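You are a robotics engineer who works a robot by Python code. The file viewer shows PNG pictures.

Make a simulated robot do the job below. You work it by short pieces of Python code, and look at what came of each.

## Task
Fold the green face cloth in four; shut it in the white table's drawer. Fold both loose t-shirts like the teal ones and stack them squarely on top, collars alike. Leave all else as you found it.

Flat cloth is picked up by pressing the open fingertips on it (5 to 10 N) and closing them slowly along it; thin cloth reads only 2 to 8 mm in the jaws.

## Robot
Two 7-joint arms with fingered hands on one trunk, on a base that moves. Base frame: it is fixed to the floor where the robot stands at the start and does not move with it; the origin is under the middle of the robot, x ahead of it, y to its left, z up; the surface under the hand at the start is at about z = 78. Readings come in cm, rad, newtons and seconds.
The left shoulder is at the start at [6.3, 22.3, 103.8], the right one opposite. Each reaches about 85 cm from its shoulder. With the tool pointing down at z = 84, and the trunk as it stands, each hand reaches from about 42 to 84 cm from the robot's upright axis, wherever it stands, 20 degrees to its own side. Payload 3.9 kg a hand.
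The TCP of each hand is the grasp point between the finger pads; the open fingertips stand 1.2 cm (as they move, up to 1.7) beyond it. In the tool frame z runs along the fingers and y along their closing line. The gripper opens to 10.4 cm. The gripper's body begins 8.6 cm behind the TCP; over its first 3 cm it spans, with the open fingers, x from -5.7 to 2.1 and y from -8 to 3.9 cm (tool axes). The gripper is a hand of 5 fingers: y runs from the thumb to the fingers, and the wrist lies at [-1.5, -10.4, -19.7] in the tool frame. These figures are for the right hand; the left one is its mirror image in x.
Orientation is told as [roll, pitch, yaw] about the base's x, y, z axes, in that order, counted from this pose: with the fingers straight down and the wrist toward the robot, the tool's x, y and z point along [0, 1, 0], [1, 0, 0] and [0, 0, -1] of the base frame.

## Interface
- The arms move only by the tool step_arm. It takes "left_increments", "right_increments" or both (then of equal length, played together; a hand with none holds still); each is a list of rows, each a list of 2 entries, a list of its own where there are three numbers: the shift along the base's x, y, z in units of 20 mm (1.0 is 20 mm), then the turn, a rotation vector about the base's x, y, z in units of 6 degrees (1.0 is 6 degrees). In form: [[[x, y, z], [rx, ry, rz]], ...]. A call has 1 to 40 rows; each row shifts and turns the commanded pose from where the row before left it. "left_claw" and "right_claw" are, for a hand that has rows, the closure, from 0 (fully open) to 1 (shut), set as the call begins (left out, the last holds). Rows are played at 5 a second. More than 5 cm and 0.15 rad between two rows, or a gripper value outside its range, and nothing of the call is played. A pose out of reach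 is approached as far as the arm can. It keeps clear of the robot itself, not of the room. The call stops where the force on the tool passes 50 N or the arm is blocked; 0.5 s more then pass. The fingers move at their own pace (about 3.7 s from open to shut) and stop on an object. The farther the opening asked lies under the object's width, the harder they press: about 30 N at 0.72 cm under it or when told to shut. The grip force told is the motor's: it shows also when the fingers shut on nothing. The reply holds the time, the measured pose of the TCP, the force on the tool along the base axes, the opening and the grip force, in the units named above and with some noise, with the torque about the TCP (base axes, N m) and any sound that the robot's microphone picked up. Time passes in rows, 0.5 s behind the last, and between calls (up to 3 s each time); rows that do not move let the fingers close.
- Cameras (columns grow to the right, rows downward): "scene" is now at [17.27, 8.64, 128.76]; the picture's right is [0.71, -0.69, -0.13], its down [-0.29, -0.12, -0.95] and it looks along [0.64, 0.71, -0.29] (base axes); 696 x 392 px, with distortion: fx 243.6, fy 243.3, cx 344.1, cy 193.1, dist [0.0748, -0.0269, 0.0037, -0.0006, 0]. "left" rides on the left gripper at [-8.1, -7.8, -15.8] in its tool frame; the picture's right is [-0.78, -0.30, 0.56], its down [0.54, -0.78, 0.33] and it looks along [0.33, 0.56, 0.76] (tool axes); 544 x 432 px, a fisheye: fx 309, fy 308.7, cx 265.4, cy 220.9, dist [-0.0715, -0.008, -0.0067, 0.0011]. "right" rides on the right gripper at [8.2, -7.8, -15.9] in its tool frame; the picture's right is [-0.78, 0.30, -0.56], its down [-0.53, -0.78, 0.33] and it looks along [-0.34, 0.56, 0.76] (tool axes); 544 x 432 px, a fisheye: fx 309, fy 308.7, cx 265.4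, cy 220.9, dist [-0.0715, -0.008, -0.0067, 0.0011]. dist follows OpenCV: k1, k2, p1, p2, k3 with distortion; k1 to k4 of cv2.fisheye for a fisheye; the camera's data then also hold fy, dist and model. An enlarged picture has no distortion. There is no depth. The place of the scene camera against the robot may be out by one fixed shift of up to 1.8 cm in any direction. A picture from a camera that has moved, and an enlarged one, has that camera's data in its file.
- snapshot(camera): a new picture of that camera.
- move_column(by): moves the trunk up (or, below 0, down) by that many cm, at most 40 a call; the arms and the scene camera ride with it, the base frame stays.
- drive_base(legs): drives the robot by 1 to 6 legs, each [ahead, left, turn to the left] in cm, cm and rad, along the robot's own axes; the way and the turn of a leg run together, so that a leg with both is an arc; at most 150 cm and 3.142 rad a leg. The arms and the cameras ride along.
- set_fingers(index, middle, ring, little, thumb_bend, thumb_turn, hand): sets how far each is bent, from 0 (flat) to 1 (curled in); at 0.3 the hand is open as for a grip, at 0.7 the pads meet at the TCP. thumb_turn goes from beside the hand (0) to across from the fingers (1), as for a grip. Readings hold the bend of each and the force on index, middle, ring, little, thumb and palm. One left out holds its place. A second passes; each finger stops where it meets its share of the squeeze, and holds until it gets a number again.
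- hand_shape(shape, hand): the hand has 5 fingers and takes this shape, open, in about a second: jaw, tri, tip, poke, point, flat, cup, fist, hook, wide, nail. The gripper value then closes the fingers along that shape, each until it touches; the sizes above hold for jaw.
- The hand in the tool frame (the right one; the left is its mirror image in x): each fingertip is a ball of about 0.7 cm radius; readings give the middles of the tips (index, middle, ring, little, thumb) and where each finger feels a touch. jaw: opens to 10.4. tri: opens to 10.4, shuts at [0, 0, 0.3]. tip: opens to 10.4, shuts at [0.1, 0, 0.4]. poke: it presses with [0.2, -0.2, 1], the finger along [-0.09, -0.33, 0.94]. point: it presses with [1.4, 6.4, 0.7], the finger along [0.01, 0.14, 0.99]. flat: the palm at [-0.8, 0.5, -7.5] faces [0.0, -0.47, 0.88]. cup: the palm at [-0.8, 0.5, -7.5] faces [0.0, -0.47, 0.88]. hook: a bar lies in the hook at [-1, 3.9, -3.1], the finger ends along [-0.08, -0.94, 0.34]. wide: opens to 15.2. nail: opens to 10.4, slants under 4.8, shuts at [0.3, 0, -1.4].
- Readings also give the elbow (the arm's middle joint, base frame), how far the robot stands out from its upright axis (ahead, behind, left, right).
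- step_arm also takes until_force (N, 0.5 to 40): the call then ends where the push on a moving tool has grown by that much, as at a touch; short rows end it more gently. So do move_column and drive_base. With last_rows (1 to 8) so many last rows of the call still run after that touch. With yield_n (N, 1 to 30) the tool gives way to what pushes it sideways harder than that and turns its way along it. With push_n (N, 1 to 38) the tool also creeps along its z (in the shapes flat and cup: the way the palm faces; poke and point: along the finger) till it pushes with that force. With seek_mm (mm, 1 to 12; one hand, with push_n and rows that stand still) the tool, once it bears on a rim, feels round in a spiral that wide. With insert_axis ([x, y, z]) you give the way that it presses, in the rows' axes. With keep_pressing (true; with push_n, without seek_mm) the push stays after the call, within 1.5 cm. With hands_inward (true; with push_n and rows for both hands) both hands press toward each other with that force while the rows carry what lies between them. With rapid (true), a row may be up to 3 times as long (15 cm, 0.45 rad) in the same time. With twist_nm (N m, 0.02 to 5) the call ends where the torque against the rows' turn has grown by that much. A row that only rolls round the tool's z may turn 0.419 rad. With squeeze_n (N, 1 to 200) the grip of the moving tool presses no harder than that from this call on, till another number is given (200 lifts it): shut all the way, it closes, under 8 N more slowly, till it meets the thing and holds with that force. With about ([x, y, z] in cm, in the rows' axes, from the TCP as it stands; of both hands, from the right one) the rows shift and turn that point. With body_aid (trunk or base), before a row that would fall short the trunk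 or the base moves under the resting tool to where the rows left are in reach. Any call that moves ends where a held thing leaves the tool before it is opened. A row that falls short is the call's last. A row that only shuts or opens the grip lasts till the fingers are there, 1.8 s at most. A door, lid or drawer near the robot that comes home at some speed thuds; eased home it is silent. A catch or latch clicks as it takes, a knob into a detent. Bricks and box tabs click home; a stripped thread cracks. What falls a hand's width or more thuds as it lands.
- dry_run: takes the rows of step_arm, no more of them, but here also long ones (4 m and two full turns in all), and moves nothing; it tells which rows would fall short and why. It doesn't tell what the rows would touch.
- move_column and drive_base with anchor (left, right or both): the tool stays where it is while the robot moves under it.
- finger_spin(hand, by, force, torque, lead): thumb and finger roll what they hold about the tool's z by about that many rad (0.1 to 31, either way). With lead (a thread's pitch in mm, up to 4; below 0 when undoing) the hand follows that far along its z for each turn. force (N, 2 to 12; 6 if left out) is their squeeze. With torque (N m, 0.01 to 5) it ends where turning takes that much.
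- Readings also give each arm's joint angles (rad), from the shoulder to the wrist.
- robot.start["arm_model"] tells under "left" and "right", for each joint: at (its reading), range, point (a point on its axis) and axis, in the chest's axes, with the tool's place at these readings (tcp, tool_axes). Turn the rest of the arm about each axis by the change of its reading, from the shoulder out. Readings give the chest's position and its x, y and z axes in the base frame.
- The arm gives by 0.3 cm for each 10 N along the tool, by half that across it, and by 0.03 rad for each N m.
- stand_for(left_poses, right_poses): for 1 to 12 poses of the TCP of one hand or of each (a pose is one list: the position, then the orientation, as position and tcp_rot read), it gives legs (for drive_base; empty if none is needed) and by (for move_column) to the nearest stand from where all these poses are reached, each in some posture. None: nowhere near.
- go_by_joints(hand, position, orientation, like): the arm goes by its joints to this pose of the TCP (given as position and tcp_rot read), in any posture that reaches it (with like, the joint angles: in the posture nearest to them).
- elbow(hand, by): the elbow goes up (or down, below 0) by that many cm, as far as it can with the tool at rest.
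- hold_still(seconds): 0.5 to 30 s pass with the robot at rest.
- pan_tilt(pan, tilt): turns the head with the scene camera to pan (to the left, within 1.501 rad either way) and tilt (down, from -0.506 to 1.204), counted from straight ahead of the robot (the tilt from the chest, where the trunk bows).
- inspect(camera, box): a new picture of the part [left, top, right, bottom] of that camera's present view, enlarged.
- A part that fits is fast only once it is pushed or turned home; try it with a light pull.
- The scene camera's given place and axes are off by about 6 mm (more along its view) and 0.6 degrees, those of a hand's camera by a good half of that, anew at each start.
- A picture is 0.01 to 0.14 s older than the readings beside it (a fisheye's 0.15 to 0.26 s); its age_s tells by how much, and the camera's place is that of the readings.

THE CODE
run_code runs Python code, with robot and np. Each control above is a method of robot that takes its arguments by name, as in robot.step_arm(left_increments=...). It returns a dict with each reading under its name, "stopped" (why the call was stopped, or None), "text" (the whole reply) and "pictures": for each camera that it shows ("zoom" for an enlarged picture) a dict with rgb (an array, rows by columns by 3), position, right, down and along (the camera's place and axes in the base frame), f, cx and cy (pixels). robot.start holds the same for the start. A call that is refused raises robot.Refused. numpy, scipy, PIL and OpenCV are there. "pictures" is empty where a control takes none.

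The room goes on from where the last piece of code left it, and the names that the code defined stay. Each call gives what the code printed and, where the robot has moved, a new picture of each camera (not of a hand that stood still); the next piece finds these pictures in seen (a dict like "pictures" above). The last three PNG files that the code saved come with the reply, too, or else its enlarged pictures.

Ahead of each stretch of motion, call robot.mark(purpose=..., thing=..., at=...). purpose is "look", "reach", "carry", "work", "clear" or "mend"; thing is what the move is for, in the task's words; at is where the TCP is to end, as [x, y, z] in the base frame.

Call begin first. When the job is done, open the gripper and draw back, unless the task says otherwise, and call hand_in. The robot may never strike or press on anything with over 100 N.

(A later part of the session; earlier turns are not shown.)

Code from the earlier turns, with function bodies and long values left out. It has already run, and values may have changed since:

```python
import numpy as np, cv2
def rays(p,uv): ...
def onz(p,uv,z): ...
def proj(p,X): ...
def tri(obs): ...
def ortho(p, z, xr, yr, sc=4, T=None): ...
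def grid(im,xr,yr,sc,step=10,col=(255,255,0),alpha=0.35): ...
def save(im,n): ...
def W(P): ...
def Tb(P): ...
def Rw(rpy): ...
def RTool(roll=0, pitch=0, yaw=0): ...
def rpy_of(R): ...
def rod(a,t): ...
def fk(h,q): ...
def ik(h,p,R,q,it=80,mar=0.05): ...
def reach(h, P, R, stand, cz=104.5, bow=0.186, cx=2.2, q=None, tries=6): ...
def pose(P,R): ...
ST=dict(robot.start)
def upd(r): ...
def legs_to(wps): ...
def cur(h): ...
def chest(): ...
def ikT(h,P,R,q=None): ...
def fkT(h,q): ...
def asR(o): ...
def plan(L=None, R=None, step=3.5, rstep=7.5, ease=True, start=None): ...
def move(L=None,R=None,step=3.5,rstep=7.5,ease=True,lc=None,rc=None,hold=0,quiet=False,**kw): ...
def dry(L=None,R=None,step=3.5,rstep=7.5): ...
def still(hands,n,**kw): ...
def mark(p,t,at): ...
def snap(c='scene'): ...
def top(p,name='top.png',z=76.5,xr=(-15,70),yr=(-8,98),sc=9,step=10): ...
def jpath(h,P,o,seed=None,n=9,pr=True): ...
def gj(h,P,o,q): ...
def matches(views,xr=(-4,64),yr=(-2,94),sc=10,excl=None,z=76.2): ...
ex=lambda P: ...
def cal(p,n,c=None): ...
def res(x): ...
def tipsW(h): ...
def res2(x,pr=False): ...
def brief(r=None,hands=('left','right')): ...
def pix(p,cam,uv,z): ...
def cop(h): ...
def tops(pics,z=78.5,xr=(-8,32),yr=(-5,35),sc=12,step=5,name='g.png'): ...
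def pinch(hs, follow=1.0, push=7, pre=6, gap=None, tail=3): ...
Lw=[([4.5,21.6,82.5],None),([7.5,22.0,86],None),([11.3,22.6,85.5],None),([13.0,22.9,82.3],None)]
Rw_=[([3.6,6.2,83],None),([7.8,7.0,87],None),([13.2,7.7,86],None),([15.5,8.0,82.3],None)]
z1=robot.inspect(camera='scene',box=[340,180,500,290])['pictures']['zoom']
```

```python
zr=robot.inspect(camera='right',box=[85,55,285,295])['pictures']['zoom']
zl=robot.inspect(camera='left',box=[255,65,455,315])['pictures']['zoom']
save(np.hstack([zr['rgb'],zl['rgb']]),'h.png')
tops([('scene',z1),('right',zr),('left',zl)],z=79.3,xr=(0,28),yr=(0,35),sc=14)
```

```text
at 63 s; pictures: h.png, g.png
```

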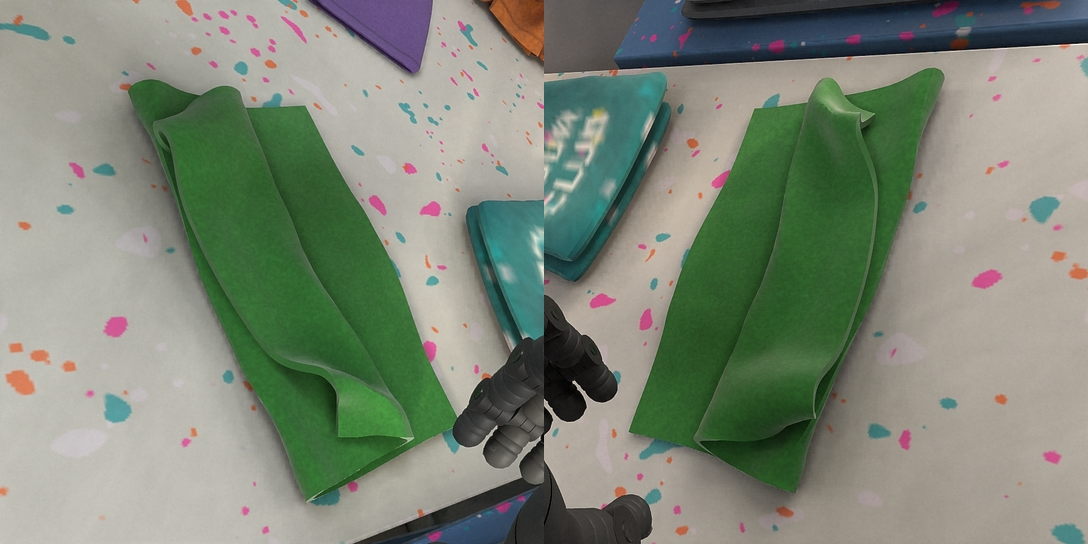

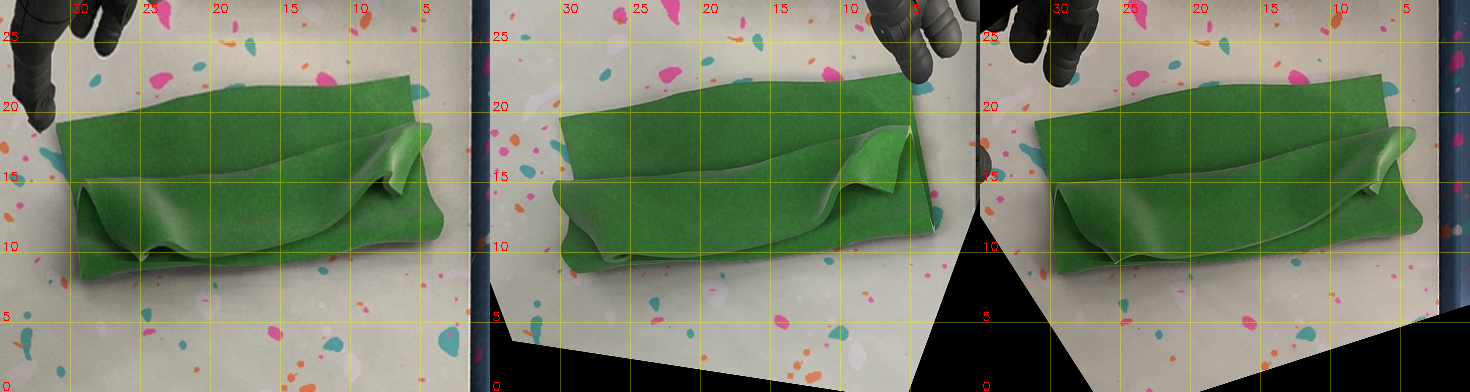

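```python
def triT(obs):
    X,e=tri([(cal(p,n),uv) for n,p,uv in obs]); return Tb(X),np.round([np.linalg.norm(a) for a in e],1)
print('Rcorner',triT([('scene',z1,(440,191)),('right',zr,(339,436)),('left',zl,(320,126))]))
print('Lcorner',triT([('scene',z1,(208,243)),('left',zl,(271,418))]))
print('Rcrease',triT([('scene',z1,(448,142)),('right',zr,(413,438)),('left',zl,(283,78))]))
print('Lcrease',triT([('scene',z1,(145,181)),('right',zr,(232,86)),('left',zl,(151,441))]))
print('FL',triT([('scene',z1,(118,143)),('right',zr,(307,106)),('left',zl,(85,432))]))
print('foldL',triT([('scene',z1,(148,258)),('right',zr,(135,83)),('left',zl,(250,491))]))
za=robot.inspect(camera='scene',box=[352,205,412,255])['pictures']['zoom']
zb=robot.inspect(camera='scene',box=[402,205,462,255])['pictures']['zoom']
save(np.hstack([za['rgb'],zb['rgb']]),'h.png')
```

```text
Rcorner (array([14.85,  6.31, 78.26]), array([6.5, 2.7, 6.8]))
Lcorner (array([ 8.95, 25.16, 79.96]), array([4.5, 6.2]))
Rcrease (array([17.98,  4.83, 80.47]), array([0.6, 4. , 4.2]))
Lcrease (array([14.15, 29.31, 80.56]), array([2.7, 0.6, 4. ]))
FL (array([20.2 , 31.07, 78.23]), array([2.5, 3.3, 3.7]))
foldL (array([ 8.64, 29.29, 79.13]), array([5.1, 8.1, 2.6]))
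at 63 s; pictures: h.png
```

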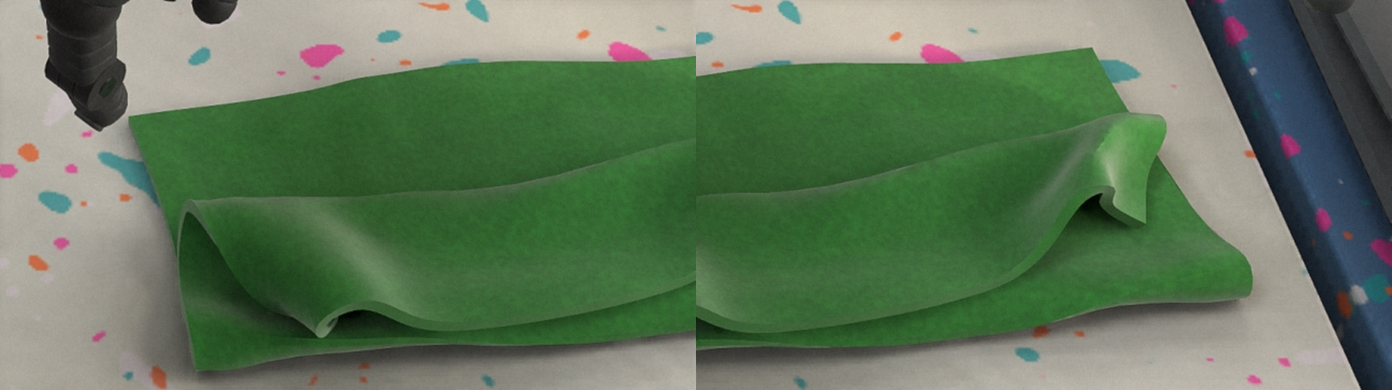

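```python
print('Larch',triT([('scene',za,(368,305)),('left',zl,(274,392))]),triT([('scene',za,(368,305)),('right',zr,(158,130))]))
print('Rarch',triT([('scene',zb,(400,192)),('right',zr,(330,378)),('left',zl,(316,118))]))
print('Redge',triT([('scene',zb,(318,275)),('right',zr,(278,358))]))
Lw=[([5.5,25.5,83.5],(0,-40,-25))]; Rw_=[([9.5,4.8,83.5],(0,-40,38))]
dry(L=Lw,R=Rw_)
mark('mend','green face cloth',[5.5,25.5,83.5])
r=move(L=Lw,R=Rw_,lc=0.70,rc=0.70)
zr=robot.inspect(camera='right',box=[130,100,370,330])['pictures']['zoom']
zl=robot.inspect(camera='left',box=[170,100,410,330])['pictures']['zoom']
zs=robot.inspect(camera='scene',box=[345,195,475,285])['pictures']['zoom']
```

```text
Larch (array([ 8.87, 24.06, 81.68]), array([11.9,  7.7])) (array([ 8.67, 23.76, 82.05]), array([1.6, 0.9]))
Rarch (array([13.57,  8.96, 81.82]), array([4.2, 2.1, 0.6]))
Redge (array([12.21, 11.48, 79.07]), array([4.5, 2.7]))
7 rows: every row is in reach
left fingertips at the last pose, as now bent (base frame): [[95.5, 52.2, 85.0], [95.9, 53.9, 85.0], [96.0, 55.5, 85.3], [95.8, 57.1, 86.3], [91.5, 53.8, 81.6]]
right fingertips at the last pose, as now bent (base frame): [[102.7, 36.3, 85.0], [104.0, 35.1, 84.9], [105.2, 33.9, 85.3], [105.9, 32.5, 86.3], [100.4, 32.6, 81.5]]
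L [ 5.49 25.5  83.56] [ -0. -40. -25.] F [ 0.1  0.1 -0.3] gap 2.98 grip 0.0 ff [0.0, 0.0, 0.1, 0.0, 0.0, 0.0] q [ 0.44  0.21 -0.96  1.94 -0.43 -0.87  0.82]
R [ 9.42  4.83 83.64] [ -0. -40.  38.] F [-0.9  0.7  0.1] gap 3.04 grip 0.0 ff [0.0, 0.0, 0.0, 0.0, 0.0, 0.0] q [ 0.13  0.81 -0.06  1.74  1.77 -0.61 -0.99]
   base [-42.62  33.78] -0.3 chest 112.76 0.081 t 65.2
at 65 s; pictures: scene, right, left, 095_zoom.png, 096_zoom.png, 097_zoom.png
```

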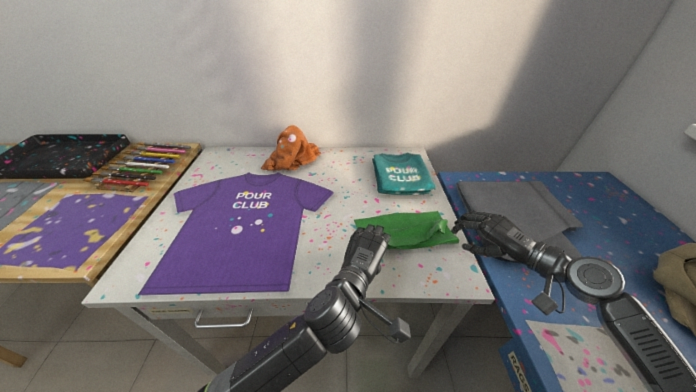

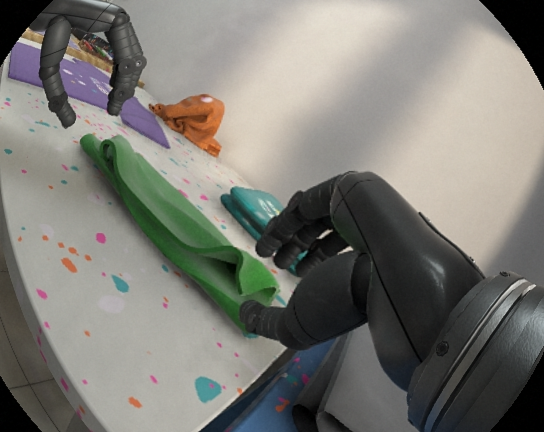

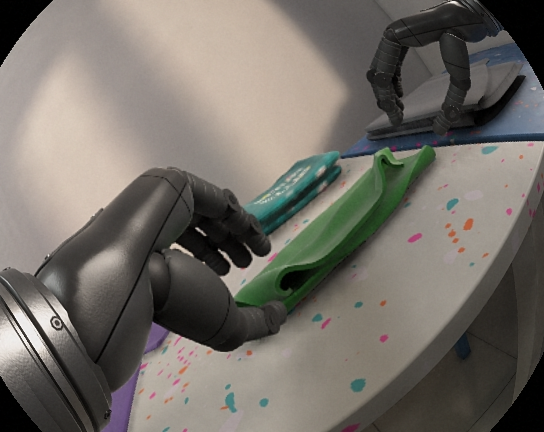

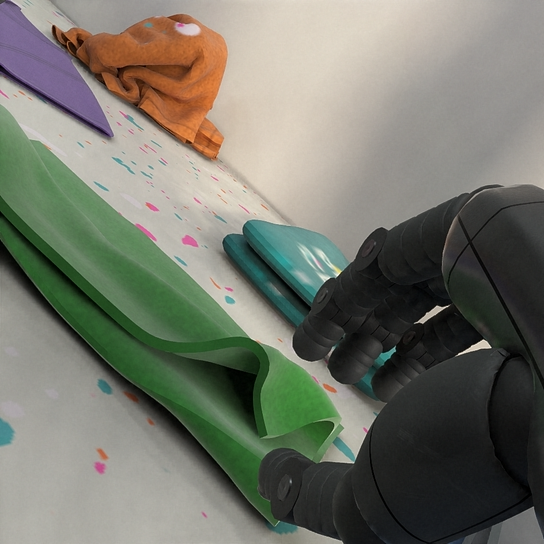

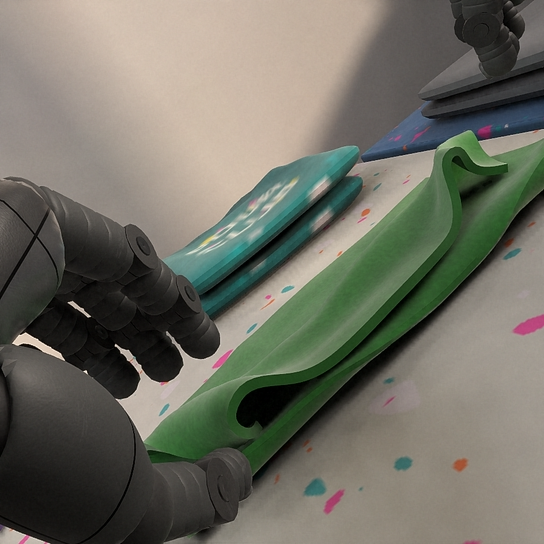

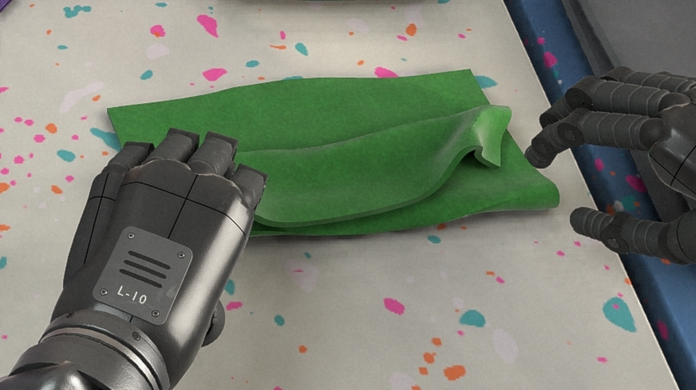

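```python
print('Larch',triT([('scene',za,(368,305)),('left',zl,(252,383))]))
print('Lcorner',triT([('scene',za,(322,333)),('left',zl,(258,427))]))
print('Lmid',triT([('scene',za,(470,328)),('left',zl,(320,370))]))
print('Rarch',triT([('scene',zs,(474,149)),('right',zr,(257,347)),('left',zl,(455,153))]))
print('Rcorner',triT([('scene',zs,(500,166)),('right',zr,(261,437)),('left',zl,(507,166))]))
print('Rmid',triT([('scene',zs,(435,193)),('right',zr,(172,347))]))
```

```text
Larch (array([ 9.07, 23.69, 81.4 ]), array([2.2, 1.9]))
Lcorner (array([ 9.24, 24.8 , 79.71]), array([4.4, 3.8]))
Lmid (array([ 9.08, 20.74, 80.03]), array([19.4, 15.9]))
Rarch (array([13.57,  8.85, 81.79]), array([2.2, 6.1, 4.4]))
Rcorner (array([14.34,  6.35, 79.06]), array([2.6, 1.1, 2.9]))
Rmid (array([11.75, 11.11, 79.97]), array([3.4, 5.5]))
at 65 s; pictures: none, as the robot has not moved
```

```python
mark('mend','green face cloth',[11.9,22.6,81.7])
r=move(L=[([7.8,23.9,81.9],(0,-40,-20)),([11.9,22.7,81.7],None)],R=[([11.9,7.6,81.9],None),([15.6,10.4,81.7],None)],step=1.0)
zr=robot.inspect(camera='right',box=[130,130,370,360])['pictures']['zoom']
zl=robot.inspect(camera='left',box=[170,130,410,360])['pictures']['zoom']
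```

```text
L [11.92 22.7  81.67] [  0. -40. -20.] F [-0.   0.4  0.1] gap 2.98 grip 0.0 ff [0.0, 0.1, 0.0, 0.0, 0.0, 0.0] q [ 0.52  0.04 -0.92  1.63 -0.54 -0.81  0.9 ]
R [15.68 10.45 81.65] [ -0. -40.  38.] F [-0.8  0.6  0. ] gap 3.13 grip 0.0 ff [0.0, 0.1, 0.0, 0.0, 0.0, 0.0] q [ 0.38  0.65 -0.26  1.56  1.6  -0.58 -0.94]
   base [-42.62  33.78] -0.3 chest 112.82 0.08 t 68.4
at 68 s; pictures: scene, right, left, 100_zoom.png, 101_zoom.png
```

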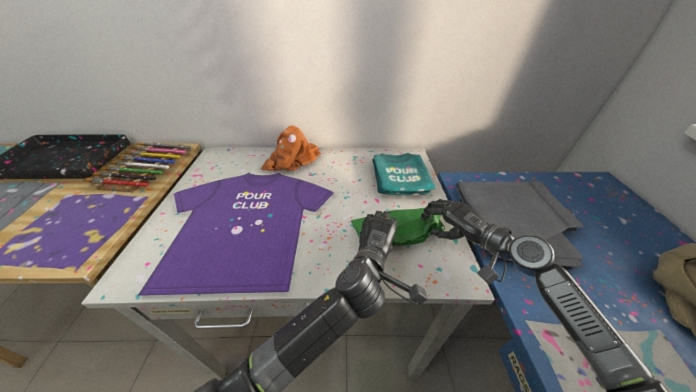

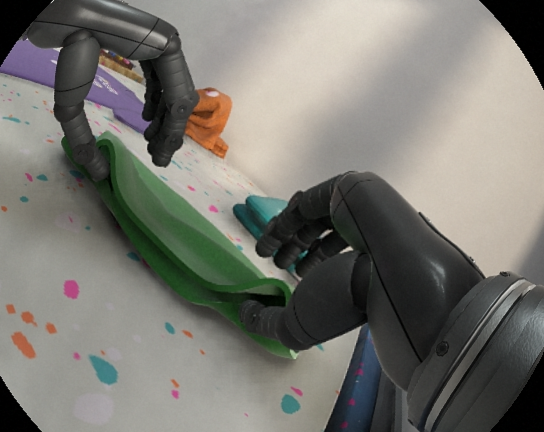

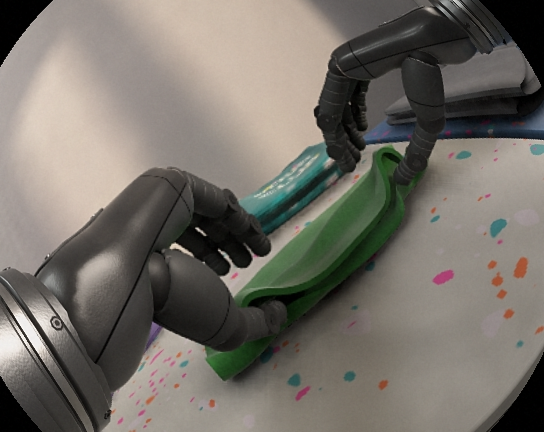

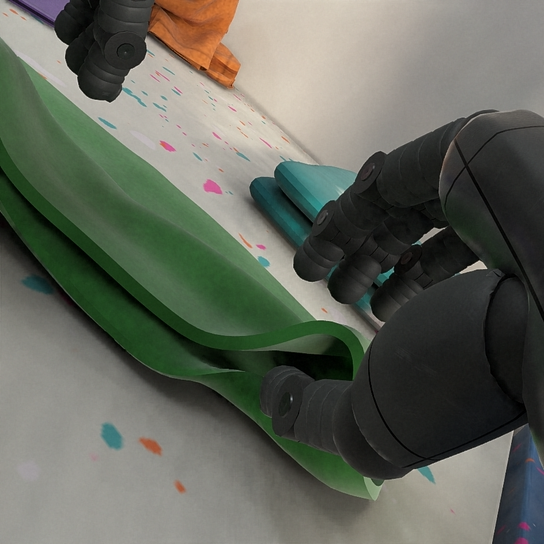

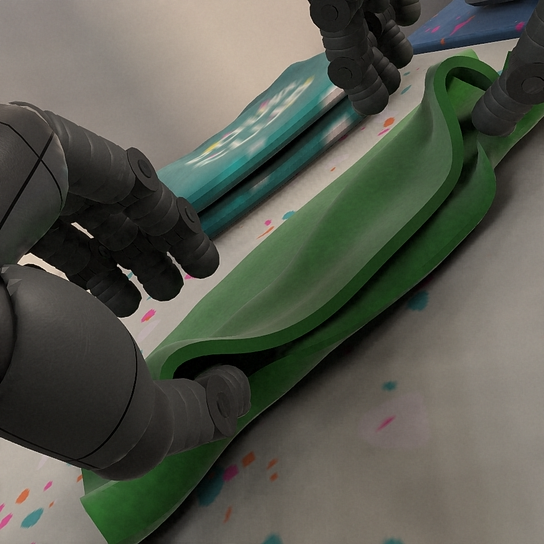

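```python
r=move(L=[([12.0,22.7,82.2],None),([13.2,22.3,82.3],None)],R=[([15.7,10.4,82.3],None),([16.8,11.0,82.4],None)],step=0.6,ease=False)
zr=robot.inspect(camera='right',box=[130,130,370,360])['pictures']['zoom']
zl=robot.inspect(camera='left',box=[170,130,410,360])['pictures']['zoom']
save(np.hstack([zr['rgb'],zl['rgb']]),'h.png')
```

```text
L [13.17 22.23 82.29] [  0. -40. -20.] F [ 0.   0.2 -0.2] gap 2.98 grip 0.0 ff [0.0, 0.1, 0.0, 0.1, 0.1, 0.0] q [ 0.55  0.01 -0.91  1.59 -0.52 -0.8   0.89]
R [16.82 11.01 82.4 ] [ -0. -40.  38.] F [-0.8  0.8 -0.1] gap 3.11 grip 0.1 ff [0.0, 0.1, 0.0, 0.0, 0.0, 0.0] q [ 0.42  0.64 -0.29  1.54  1.57 -0.58 -0.9 ]
   base [-42.62  33.78] -0.3 chest 112.82 0.081 t 69.7
at 70 s; pictures: scene, right, left, h.png
```

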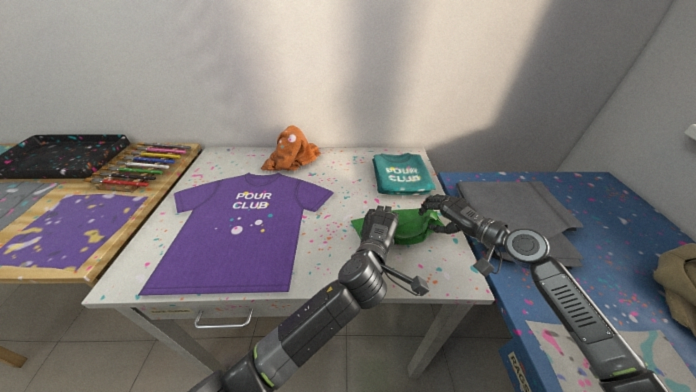

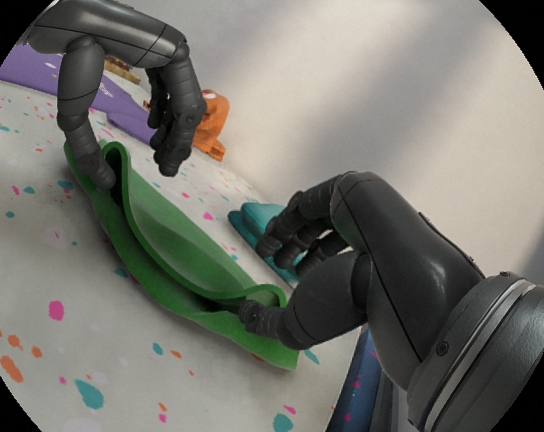

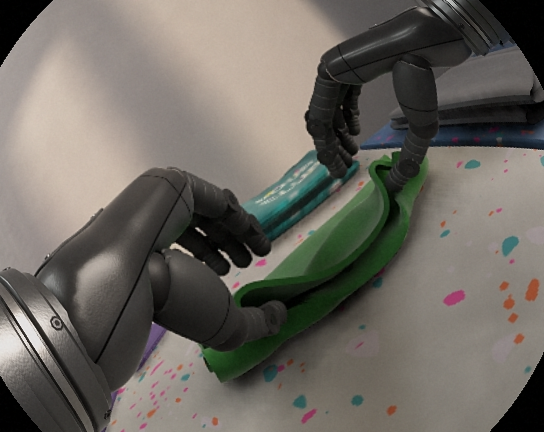

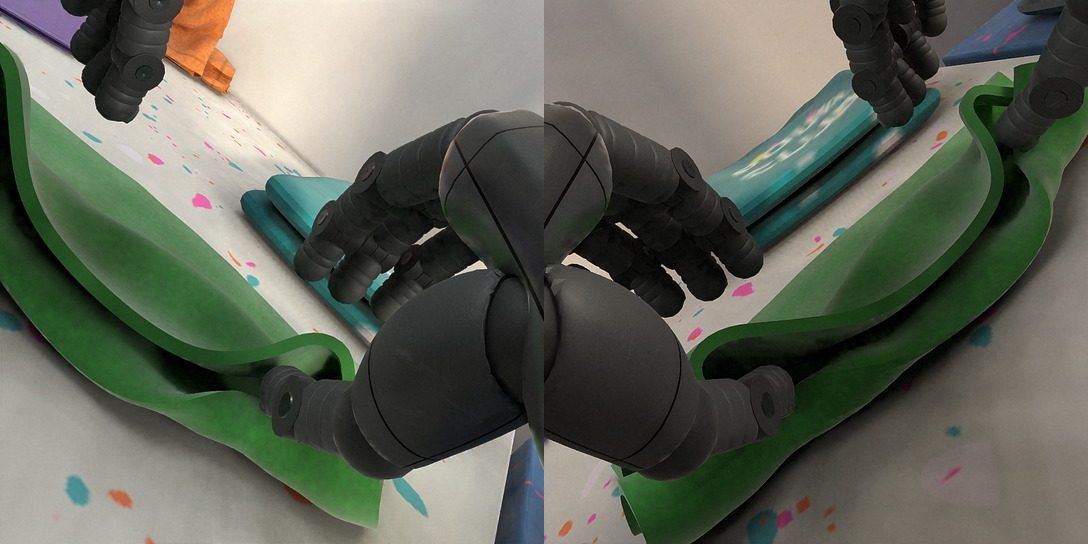

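```python
def intool(h,P): return (W(P)-np.array(ST[h+'_position']))@Rw(ST[h+'_tcp_rot'])
A=triT([('right',zr,(322,340)),('left',zl,(438,93))]); print(A,intool('right',A[0]))
B=triT([('right',seen['right'],(113,144)),('left',zl,(175,338))]); print(B,intool('left',B[0]))
zs=robot.inspect(camera='scene',box=[345,190,475,280])['pictures']['zoom']
zr2=robot.inspect(camera='right',box=[50,100,210,260])['pictures']['zoom']
zl2=robot.inspect(camera='left',box=[310,110,450,250])['pictures']['zoom']
```

```text
(array([16.52, 10.27, 82.22]), array([5. , 4.2])) [-0.4  -0.65 -0.31]
(array([11.02, 22.92, 83.23]), array([1.1, 2.5])) [-0.07 -1.12 -2.17]
at 70 s; pictures: 107_zoom.png, 108_zoom.png, 109_zoom.png
```

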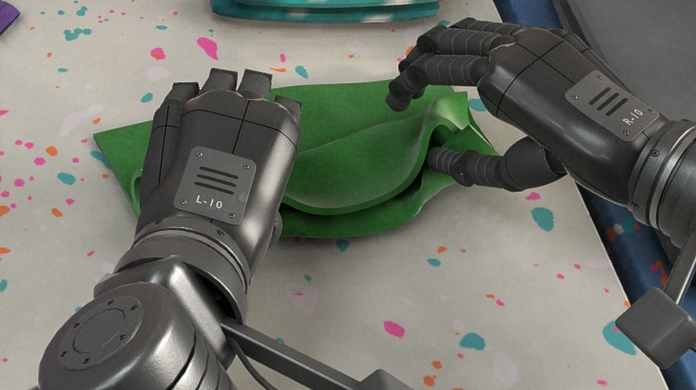

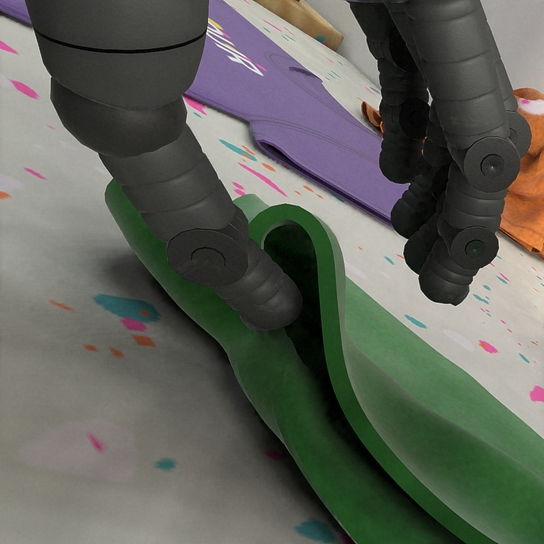

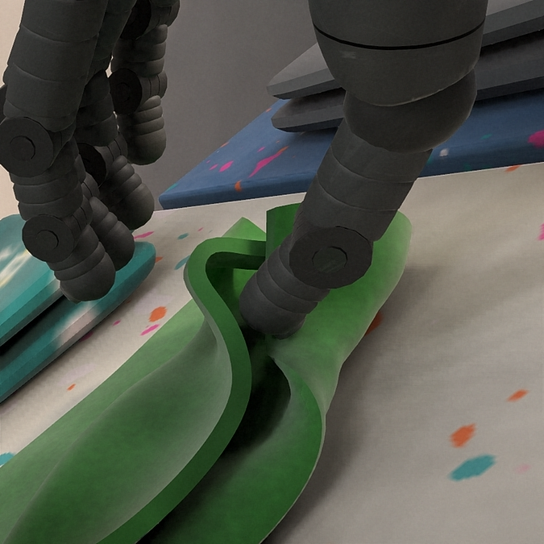

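```python
r=move(L=[([13.2,22.3,82.4],None)],R=[([17.3,11.4,82.1],None)],step=0.2,ease=False,lc=1.0,rc=1.0,hold=4)
for h in ('left','right'):
    T=np.array(ST[h+'_fingertips']); print(h,'tips',T[[0,1,4]].tolist(),'thumb-idx/mid',np.linalg.norm(T[:2]-T[4],axis=1))
zr2=robot.inspect(camera='right',box=[50,100,330,380])['pictures']['zoom']
zl2=robot.inspect(camera='left',box=[190,110,450,370])['pictures']['zoom']
```

```text
left_mean force [-0.29, 0.16, -0.09]
right_mean force [-1.04, 0.75, -0.1]
L [13.16 22.29 82.39] [  0. -40. -20.] F [-0.3  0.2 -0.2] gap 0.0 grip 30.0 ff [0.0, 0.0, 0.0, 0.0, 0.0, 0.0] q [ 0.55  0.01 -0.91  1.59 -0.52 -0.8   0.88]
R [17.29 11.38 82.05] [ -0. -40.  38.] F [-1.  1.  0.] gap 0.0 grip 30.5 ff [0.0, 0.0, 0.0, 0.1, 0.0, 0.1] q [ 0.44  0.62 -0.29  1.52  1.57 -0.58 -0.92]
   base [-42.62  33.78] -0.3 chest 112.82 0.081 t 71.7
left tips [[-0.64, 0.52, 0.52], [1.16, 0.32, 0.44], [0.2, -0.65, 0.42]] thumb-idx/mid [1.44 1.36]
right tips [[0.68, 0.44, 0.38], [-1.19, -0.13, 0.43], [0.06, -0.48, 0.29]] thumb-idx/mid [1.11 1.31]
at 72 s; pictures: scene, right, left, 111_zoom.png, 112_zoom.png
```

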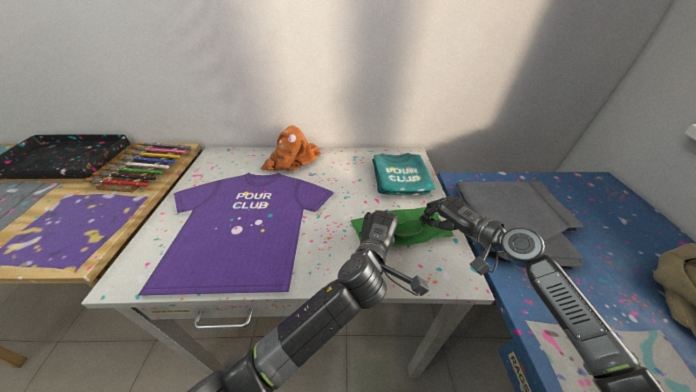

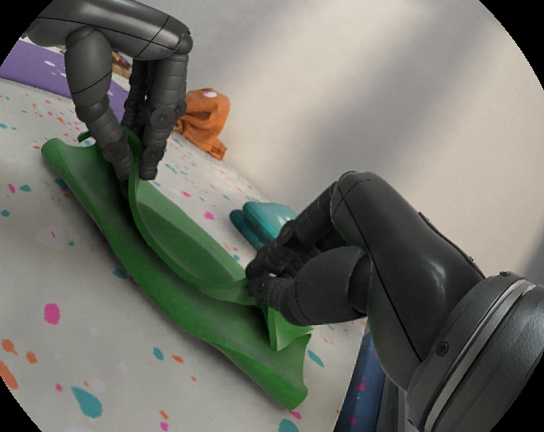

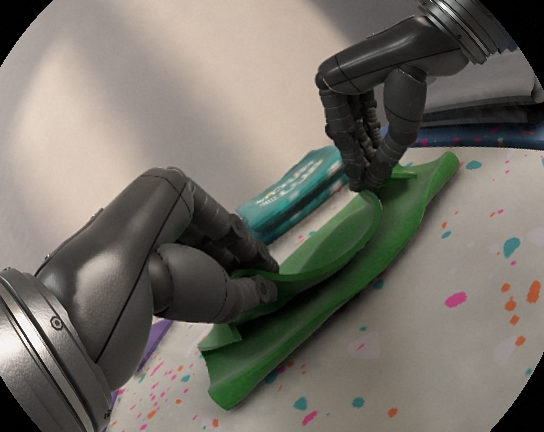

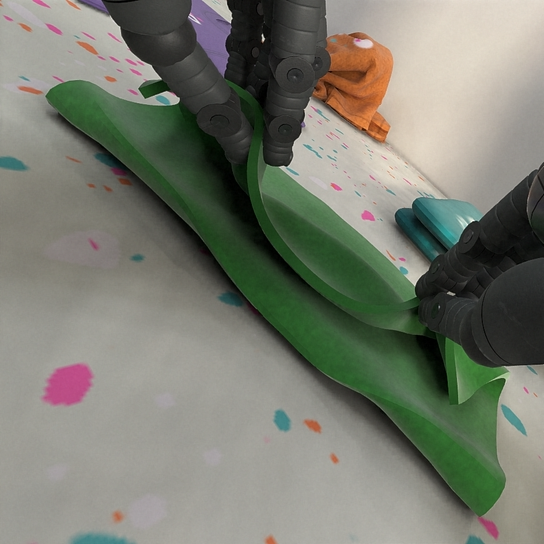

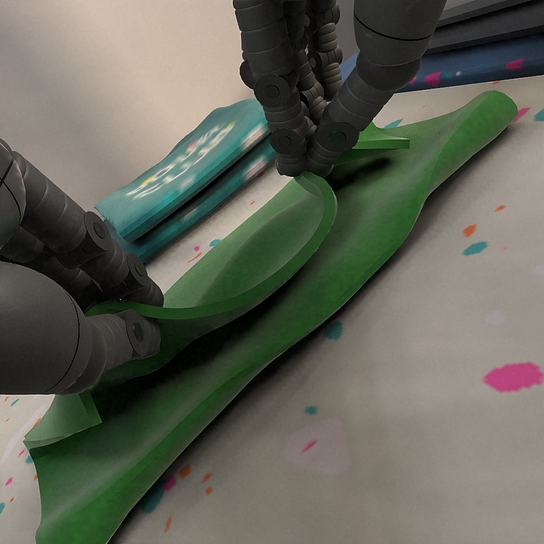

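```python
print(pix(zs,'scene',[[93,134],[452,86],[300,88]],78.5))
Lw=[([15.2,23.6,84.0],(0,-25,-25)),([18.6,26.2,82.3],(0,-5,-25))]; Rw_=[([19,11.2,83.6],(0,-25,35)),([21.6,10.8,82.3],(0,-5,35))]
dry(L=Lw,R=Rw_,step=1.2,rstep=5)
mark('work','green face cloth',[18.6,26.2,82.3])
r=move(L=Lw,R=Rw_,step=1.2,rstep=5)
zs=robot.inspect(camera='scene',box=[345,190,475,280])['pictures']['zoom']
```

```text
[[19.61 31.94 78.5 ]
 [23.94  6.45 78.5 ]
 [23.82 17.22 78.5 ]]
9 rows: every row is in reach
left fingertips at the last pose, as now bent (base frame): [[106.5, 56.2, 81.9], [106.7, 57.9, 81.9], [106.7, 59.5, 82.4], [107.2, 61.1, 83.6], [105.5, 57.2, 81.9]]
right fingertips at the last pose, as now bent (base frame): [[112.0, 43.2, 81.9], [113.1, 41.5, 81.9], [114.2, 40.4, 82.2], [115.5, 39.6, 83.5], [111.9, 42.1, 82.0]]
L [18.54 25.8  82.43] [ -1.  -5. -25.] F [ 1.9 -9.1 -0.4] gap 0.0 grip 30.2 ff [0.1, 0.0, 0.0, 0.0, 0.0, 0.0] q [ 1.   -0.02 -0.85  1.23  0.38 -1.2   0.42]
R [21.53 11.24 82.35] [ 1. -5. 35.] F [-2.   9.1 -0.2] gap 0.0 grip 30.1 ff [0.0, 0.0, 0.0, 0.1, 0.0, 0.0] q [ 0.95  0.56 -0.62  1.26  1.07 -1.1  -0.32]
   base [-42.62  33.78] -0.3 chest 112.79 0.083 t 74.0
at 74 s; pictures: scene, right, left, 116_zoom.png
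```

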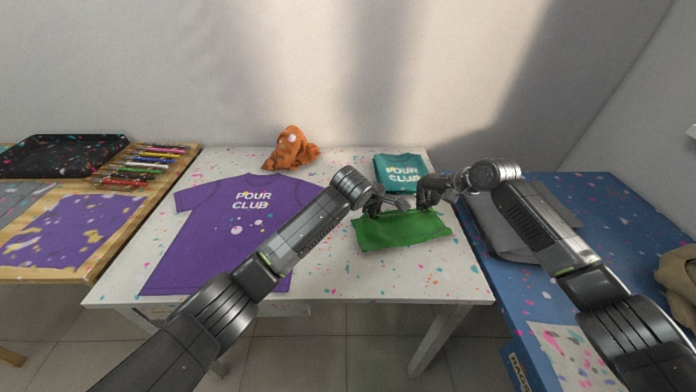

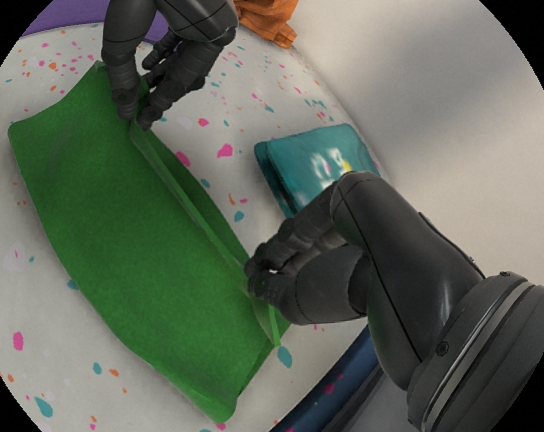

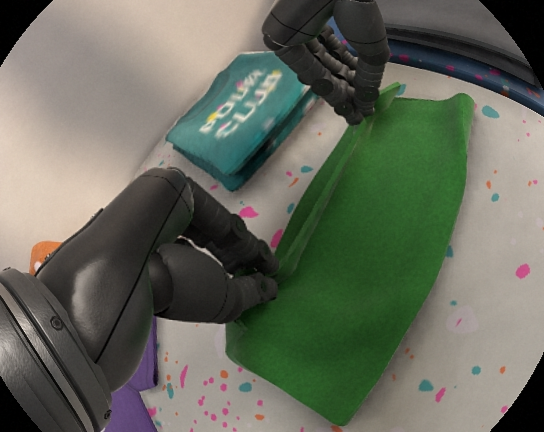

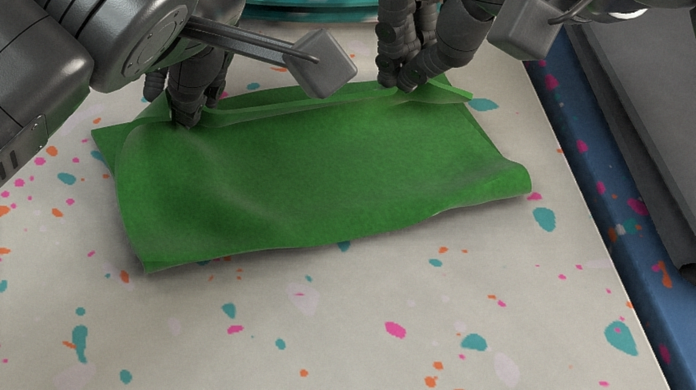

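```python
tops([('scene',zs),('right',seen['right']),('left',seen['left'])],z=78.8,xr=(0,30),yr=(0,36),sc=13,name='g0.png')
r=move(L=[([19.0,25.3,81.0],(0,5,-25))],R=[([21.6,11.8,81.0],(0,5,35))],step=0.6,rstep=3)
zs=robot.inspect(camera='scene',box=[345,190,475,280])['pictures']['zoom']
tops([('scene',zs),('right',snap('right')),('left',snap('left'))],z=78.8,xr=(0,30),yr=(0,36),sc=13)
```

```text
L [19.09 25.56 80.96] [  0.   5. -25.] F [ 0.8 -3.  -0.1] gap 0.0 grip 30.3 ff [0.1, 0.1, 0.1, 0.1, 0.0, 0.1] q [ 1.16 -0.08 -0.97  0.96  0.58 -1.22  0.4 ]
R [21.62 11.54 80.97] [-0.  5. 34.] F [-0.5  3.5  0.1] gap 0.0 grip 29.5 ff [0.0, 0.0, 0.1, 0.1, 0.1, 0.0] q [ 1.05  0.48 -0.71  1.12  0.99 -1.23 -0.28]
   base [-42.62  33.78] -0.3 chest 112.87 0.082 t 75.4
at 75 s; pictures: scene, right, left, g0.png, g.png
```

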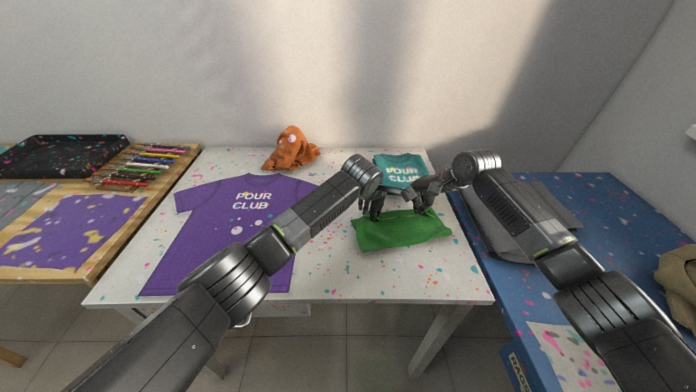

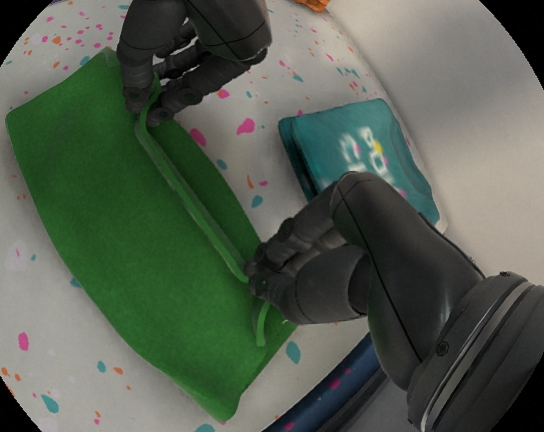

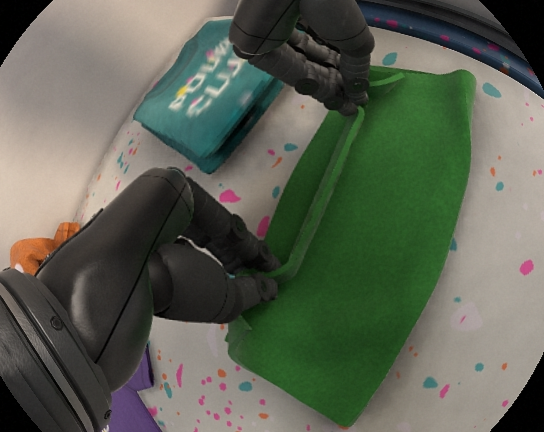

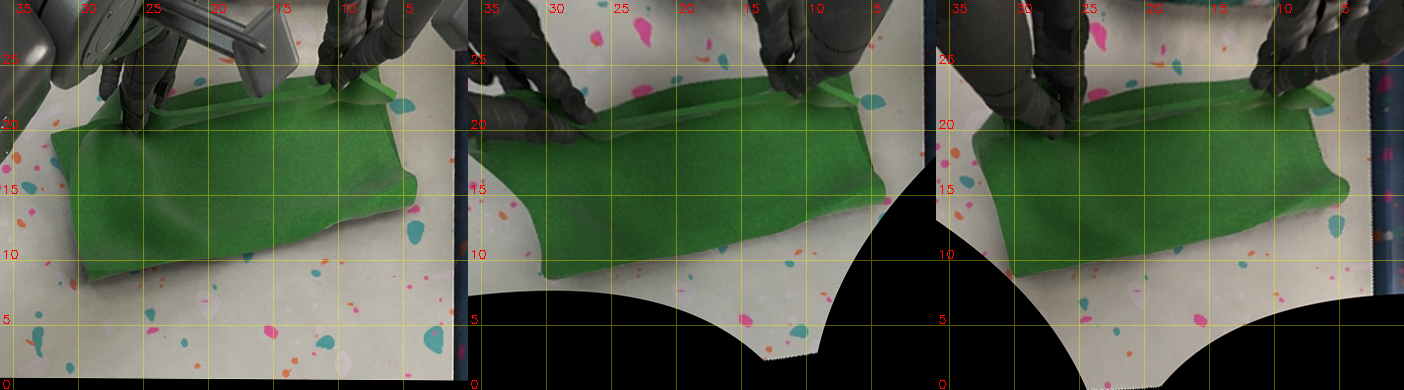

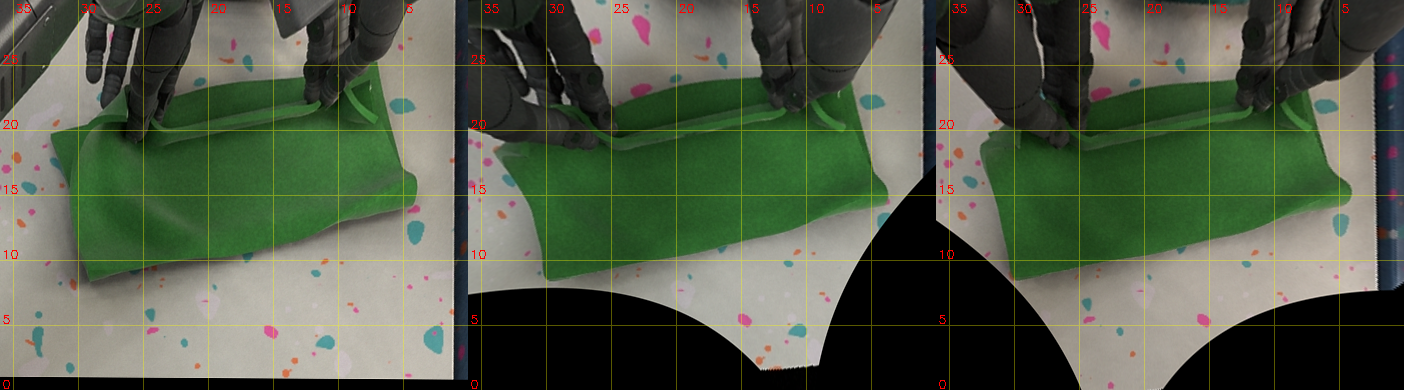

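```python
mark('clear','green face cloth',[22,30,90])
r=move(L=[([20.0,25.4,81.0],None)],R=[([22.5,11.8,81.0],None)],step=0.25,ease=False,lc=0.78,rc=0.78,quiet=True)
r=move(L=[([23.0,26.3,81.1],(0,0,-25)),([23.5,28,85],None),([14,36,93],(0,0,-35))],R=[([25.3,10.3,81.2],(0,0,35)),([25,9,86],None),([14,0,92],(0,0,45))],step=2.0)
zs=robot.inspect(camera='scene',box=[345,190,475,280])['pictures']['zoom']
tops([('scene',zs),('right',snap('right')),('left',snap('left'))],z=78.8,xr=(0,32),yr=(0,36),sc=13)
```

```text
L [13.99 36.06 93.03] [  0.   0. -35.] F [ 0.2  0.1 -0.2] gap 2.42 grip 0.1 ff [0.0, 0.1, 0.0, 0.0, 0.0, 0.0] q [ 1.33  0.42 -1.1   1.59  1.   -1.31  0.44]
R [14.   -0.04 91.94] [-0.  0. 45.] F [ 0.1  0.2 -0.4] gap 2.44 grip 0.1 ff [0.0, 0.0, 0.1, 0.0, 0.0, 0.0] q [ 1.    0.84 -0.5   1.41  1.35 -1.44 -0.52]
   base [-42.62  33.78] -0.3 chest 112.83 0.082 t 80.0
at 80 s; pictures: scene, right, left, g.png
```

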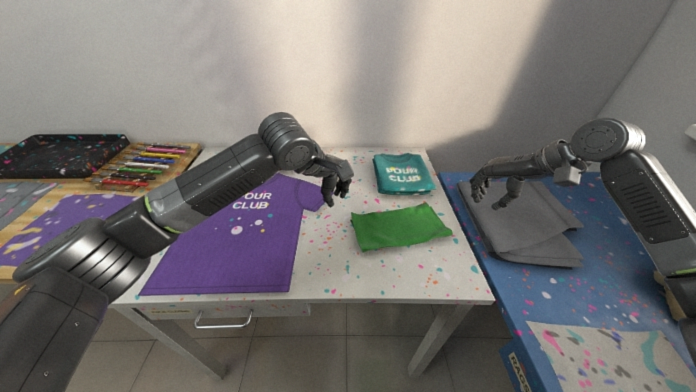

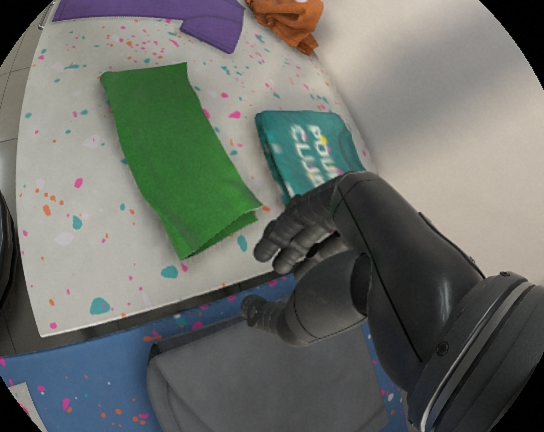

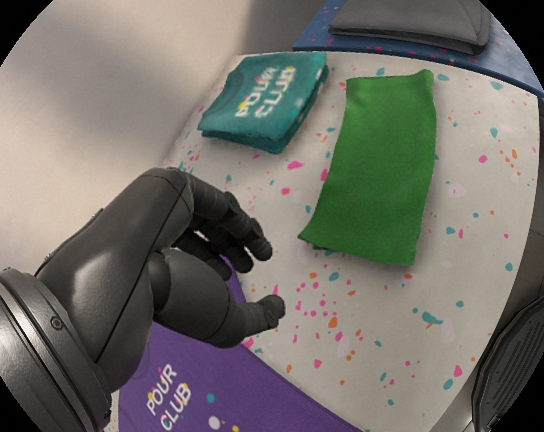

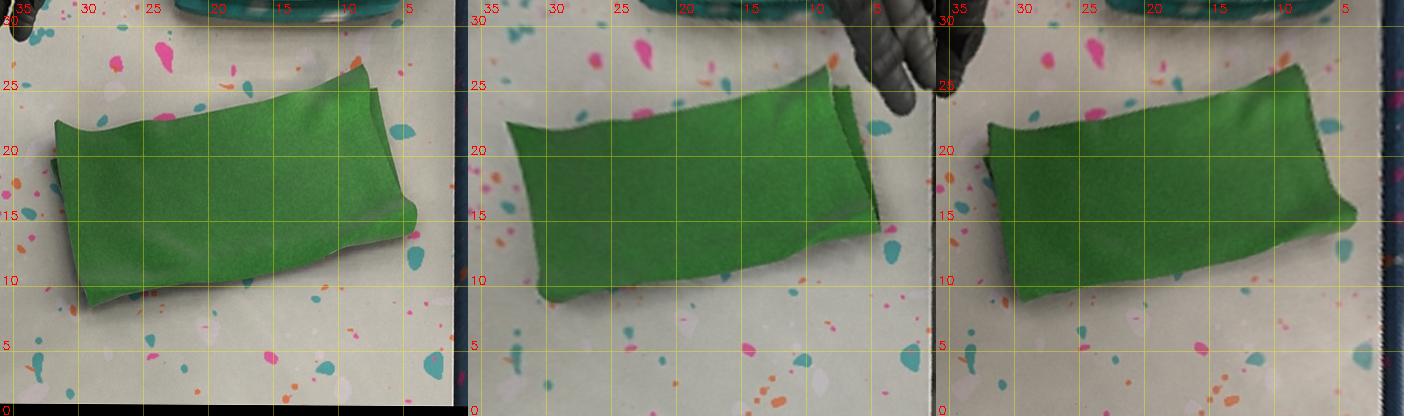

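```python
Rw_=[([19.2,7.9,84],(0,-4,101)),([19.2,7.9,80.6],None)]
dry(R=Rw_)
p1={'right':(np.array([19.2,7.9,79.3]),RTool(0,-4,101))}
for P,o in [([19.2,7.9,79.3],(0,-4,101)),([17.5,17,86],(0,15,101)),([16,25,82],(0,40,101))]:
    print(ikT('right',P,RTool(*o),np.array(ST['right_joint angles'])))
```

```text
10 rows: right hand would fall short: row 8, 9 (row 8: the arm is stretched; short by 0.5 cm and 0.035 rad; the last pose is in reach with the trunk moved by -15.0 cm; with body_aid the robot looks for a place from which the rows are in reach)
right fingertips at the last pose, as now bent (base frame): [[109.2, 40.6, 80.3], [110.7, 41.3, 80.3], [112.3, 41.9, 80.7], [113.7, 42.6, 81.9], [111.2, 37.4, 80.1]]
(array([ 1.43,  0.22, -0.74,  0.08,  1.43, -1.64, -2.04]), np.float64(1.6412822981343094))
(array([ 1.32,  0.29, -0.88,  0.84,  1.31, -1.68, -1.33]), np.float64(0.042723366343954294))
(array([ 1.33,  0.03, -1.15,  0.82,  1.01, -1.66, -1.06]), np.float64(0.008827469013655118))
at 80 s; pictures: scene
```

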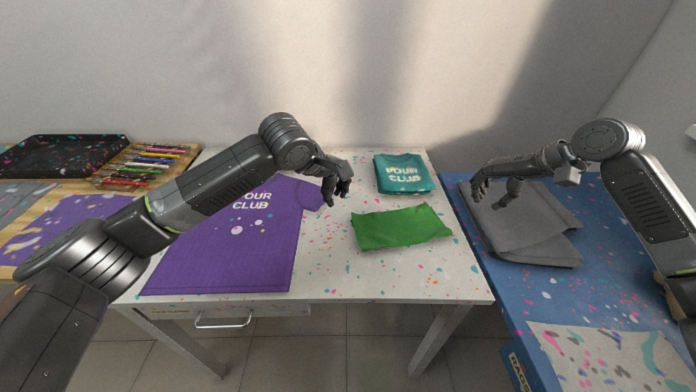

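```python
mark('reach','green face cloth',[19.2,7.9,80.6])
r=upd(robot.drive_base(legs=legs_to([(-35.5,33.8,0)]))); brief(r)
Rw_=[([19.2,7.5,85],(0,-4,101)),([19.2,7.9,81.2],None)]
Lw=[([8,50,95],(0,0,-35)),([6,54,95],None)]
d=dry(L=Lw,R=Rw_)
if 'every row' in d['text']:
    r=move(L=Lw,R=Rw_,rc=0.56)
zr=robot.inspect(camera='right',box=[130,130,400,400])['pictures']['zoom']
zs=robot.inspect(camera='scene',box=[345,200,490,300])['pictures']['zoom']
```

```text
L [20.88 36.26 93.12] [  0.   0. -35.] F [ 0.3 -0.1  0. ] gap 2.42 grip 0.1 ff [0.1, 0.1, 0.0, 0.0, 0.1, 0.0] q [ 1.33  0.42 -1.1   1.59  1.   -1.31  0.44]
R [21.04  0.17 92.01] [-0.  0. 45.] F [-0.2  0.  -0.2] gap 2.44 grip 0.0 ff [0.0, 0.0, 0.0, 0.0, 0.1, 0.0] q [ 1.    0.84 -0.5   1.42  1.35 -1.44 -0.52]
   base [-35.6   33.54] 0.1 chest 112.83 0.081 t 81.8
10 rows: every row is in reach
left fingertips at the last pose, as now bent (base frame): [[89.5, 80.1, 94.6], [90.1, 81.7, 94.6], [90.8, 83.2, 95.0], [91.6, 84.5, 96.2], [86.2, 82.1, 94.7]]
right fingertips at the last pose, as now bent (base frame): [[109.2, 40.6, 80.9], [110.8, 41.3, 80.9], [112.4, 42.0, 81.3], [113.7, 42.6, 82.5], [111.3, 37.4, 80.7]]
L [ 6.03 54.02 94.99] [  0.   0. -35.] F [-0.  -0.2  0.1] gap 2.42 grip 0.0 ff [0.1, 0.1, 0.1, 0.0, 0.0, 0.1] q [ 1.14  1.14 -0.89  2.24  1.28 -1.26  0.41]
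R [19.21  8.05 81.2 ] [ -0.  -4. 101.] F [-0.2 -0.3 -0.3] gap 4.49 grip 0.0 ff [0.0, 0.0, 0.0, 0.0, 0.0, 0.0] q [ 1.06  0.55 -0.64  0.94  1.54 -1.72 -1.56]
   base [-35.6   33.54] 0.1 chest 112.81 0.081 t 84.8
at 85 s; pictures: scene, right, left, 134_zoom.png, 135_zoom.png
```

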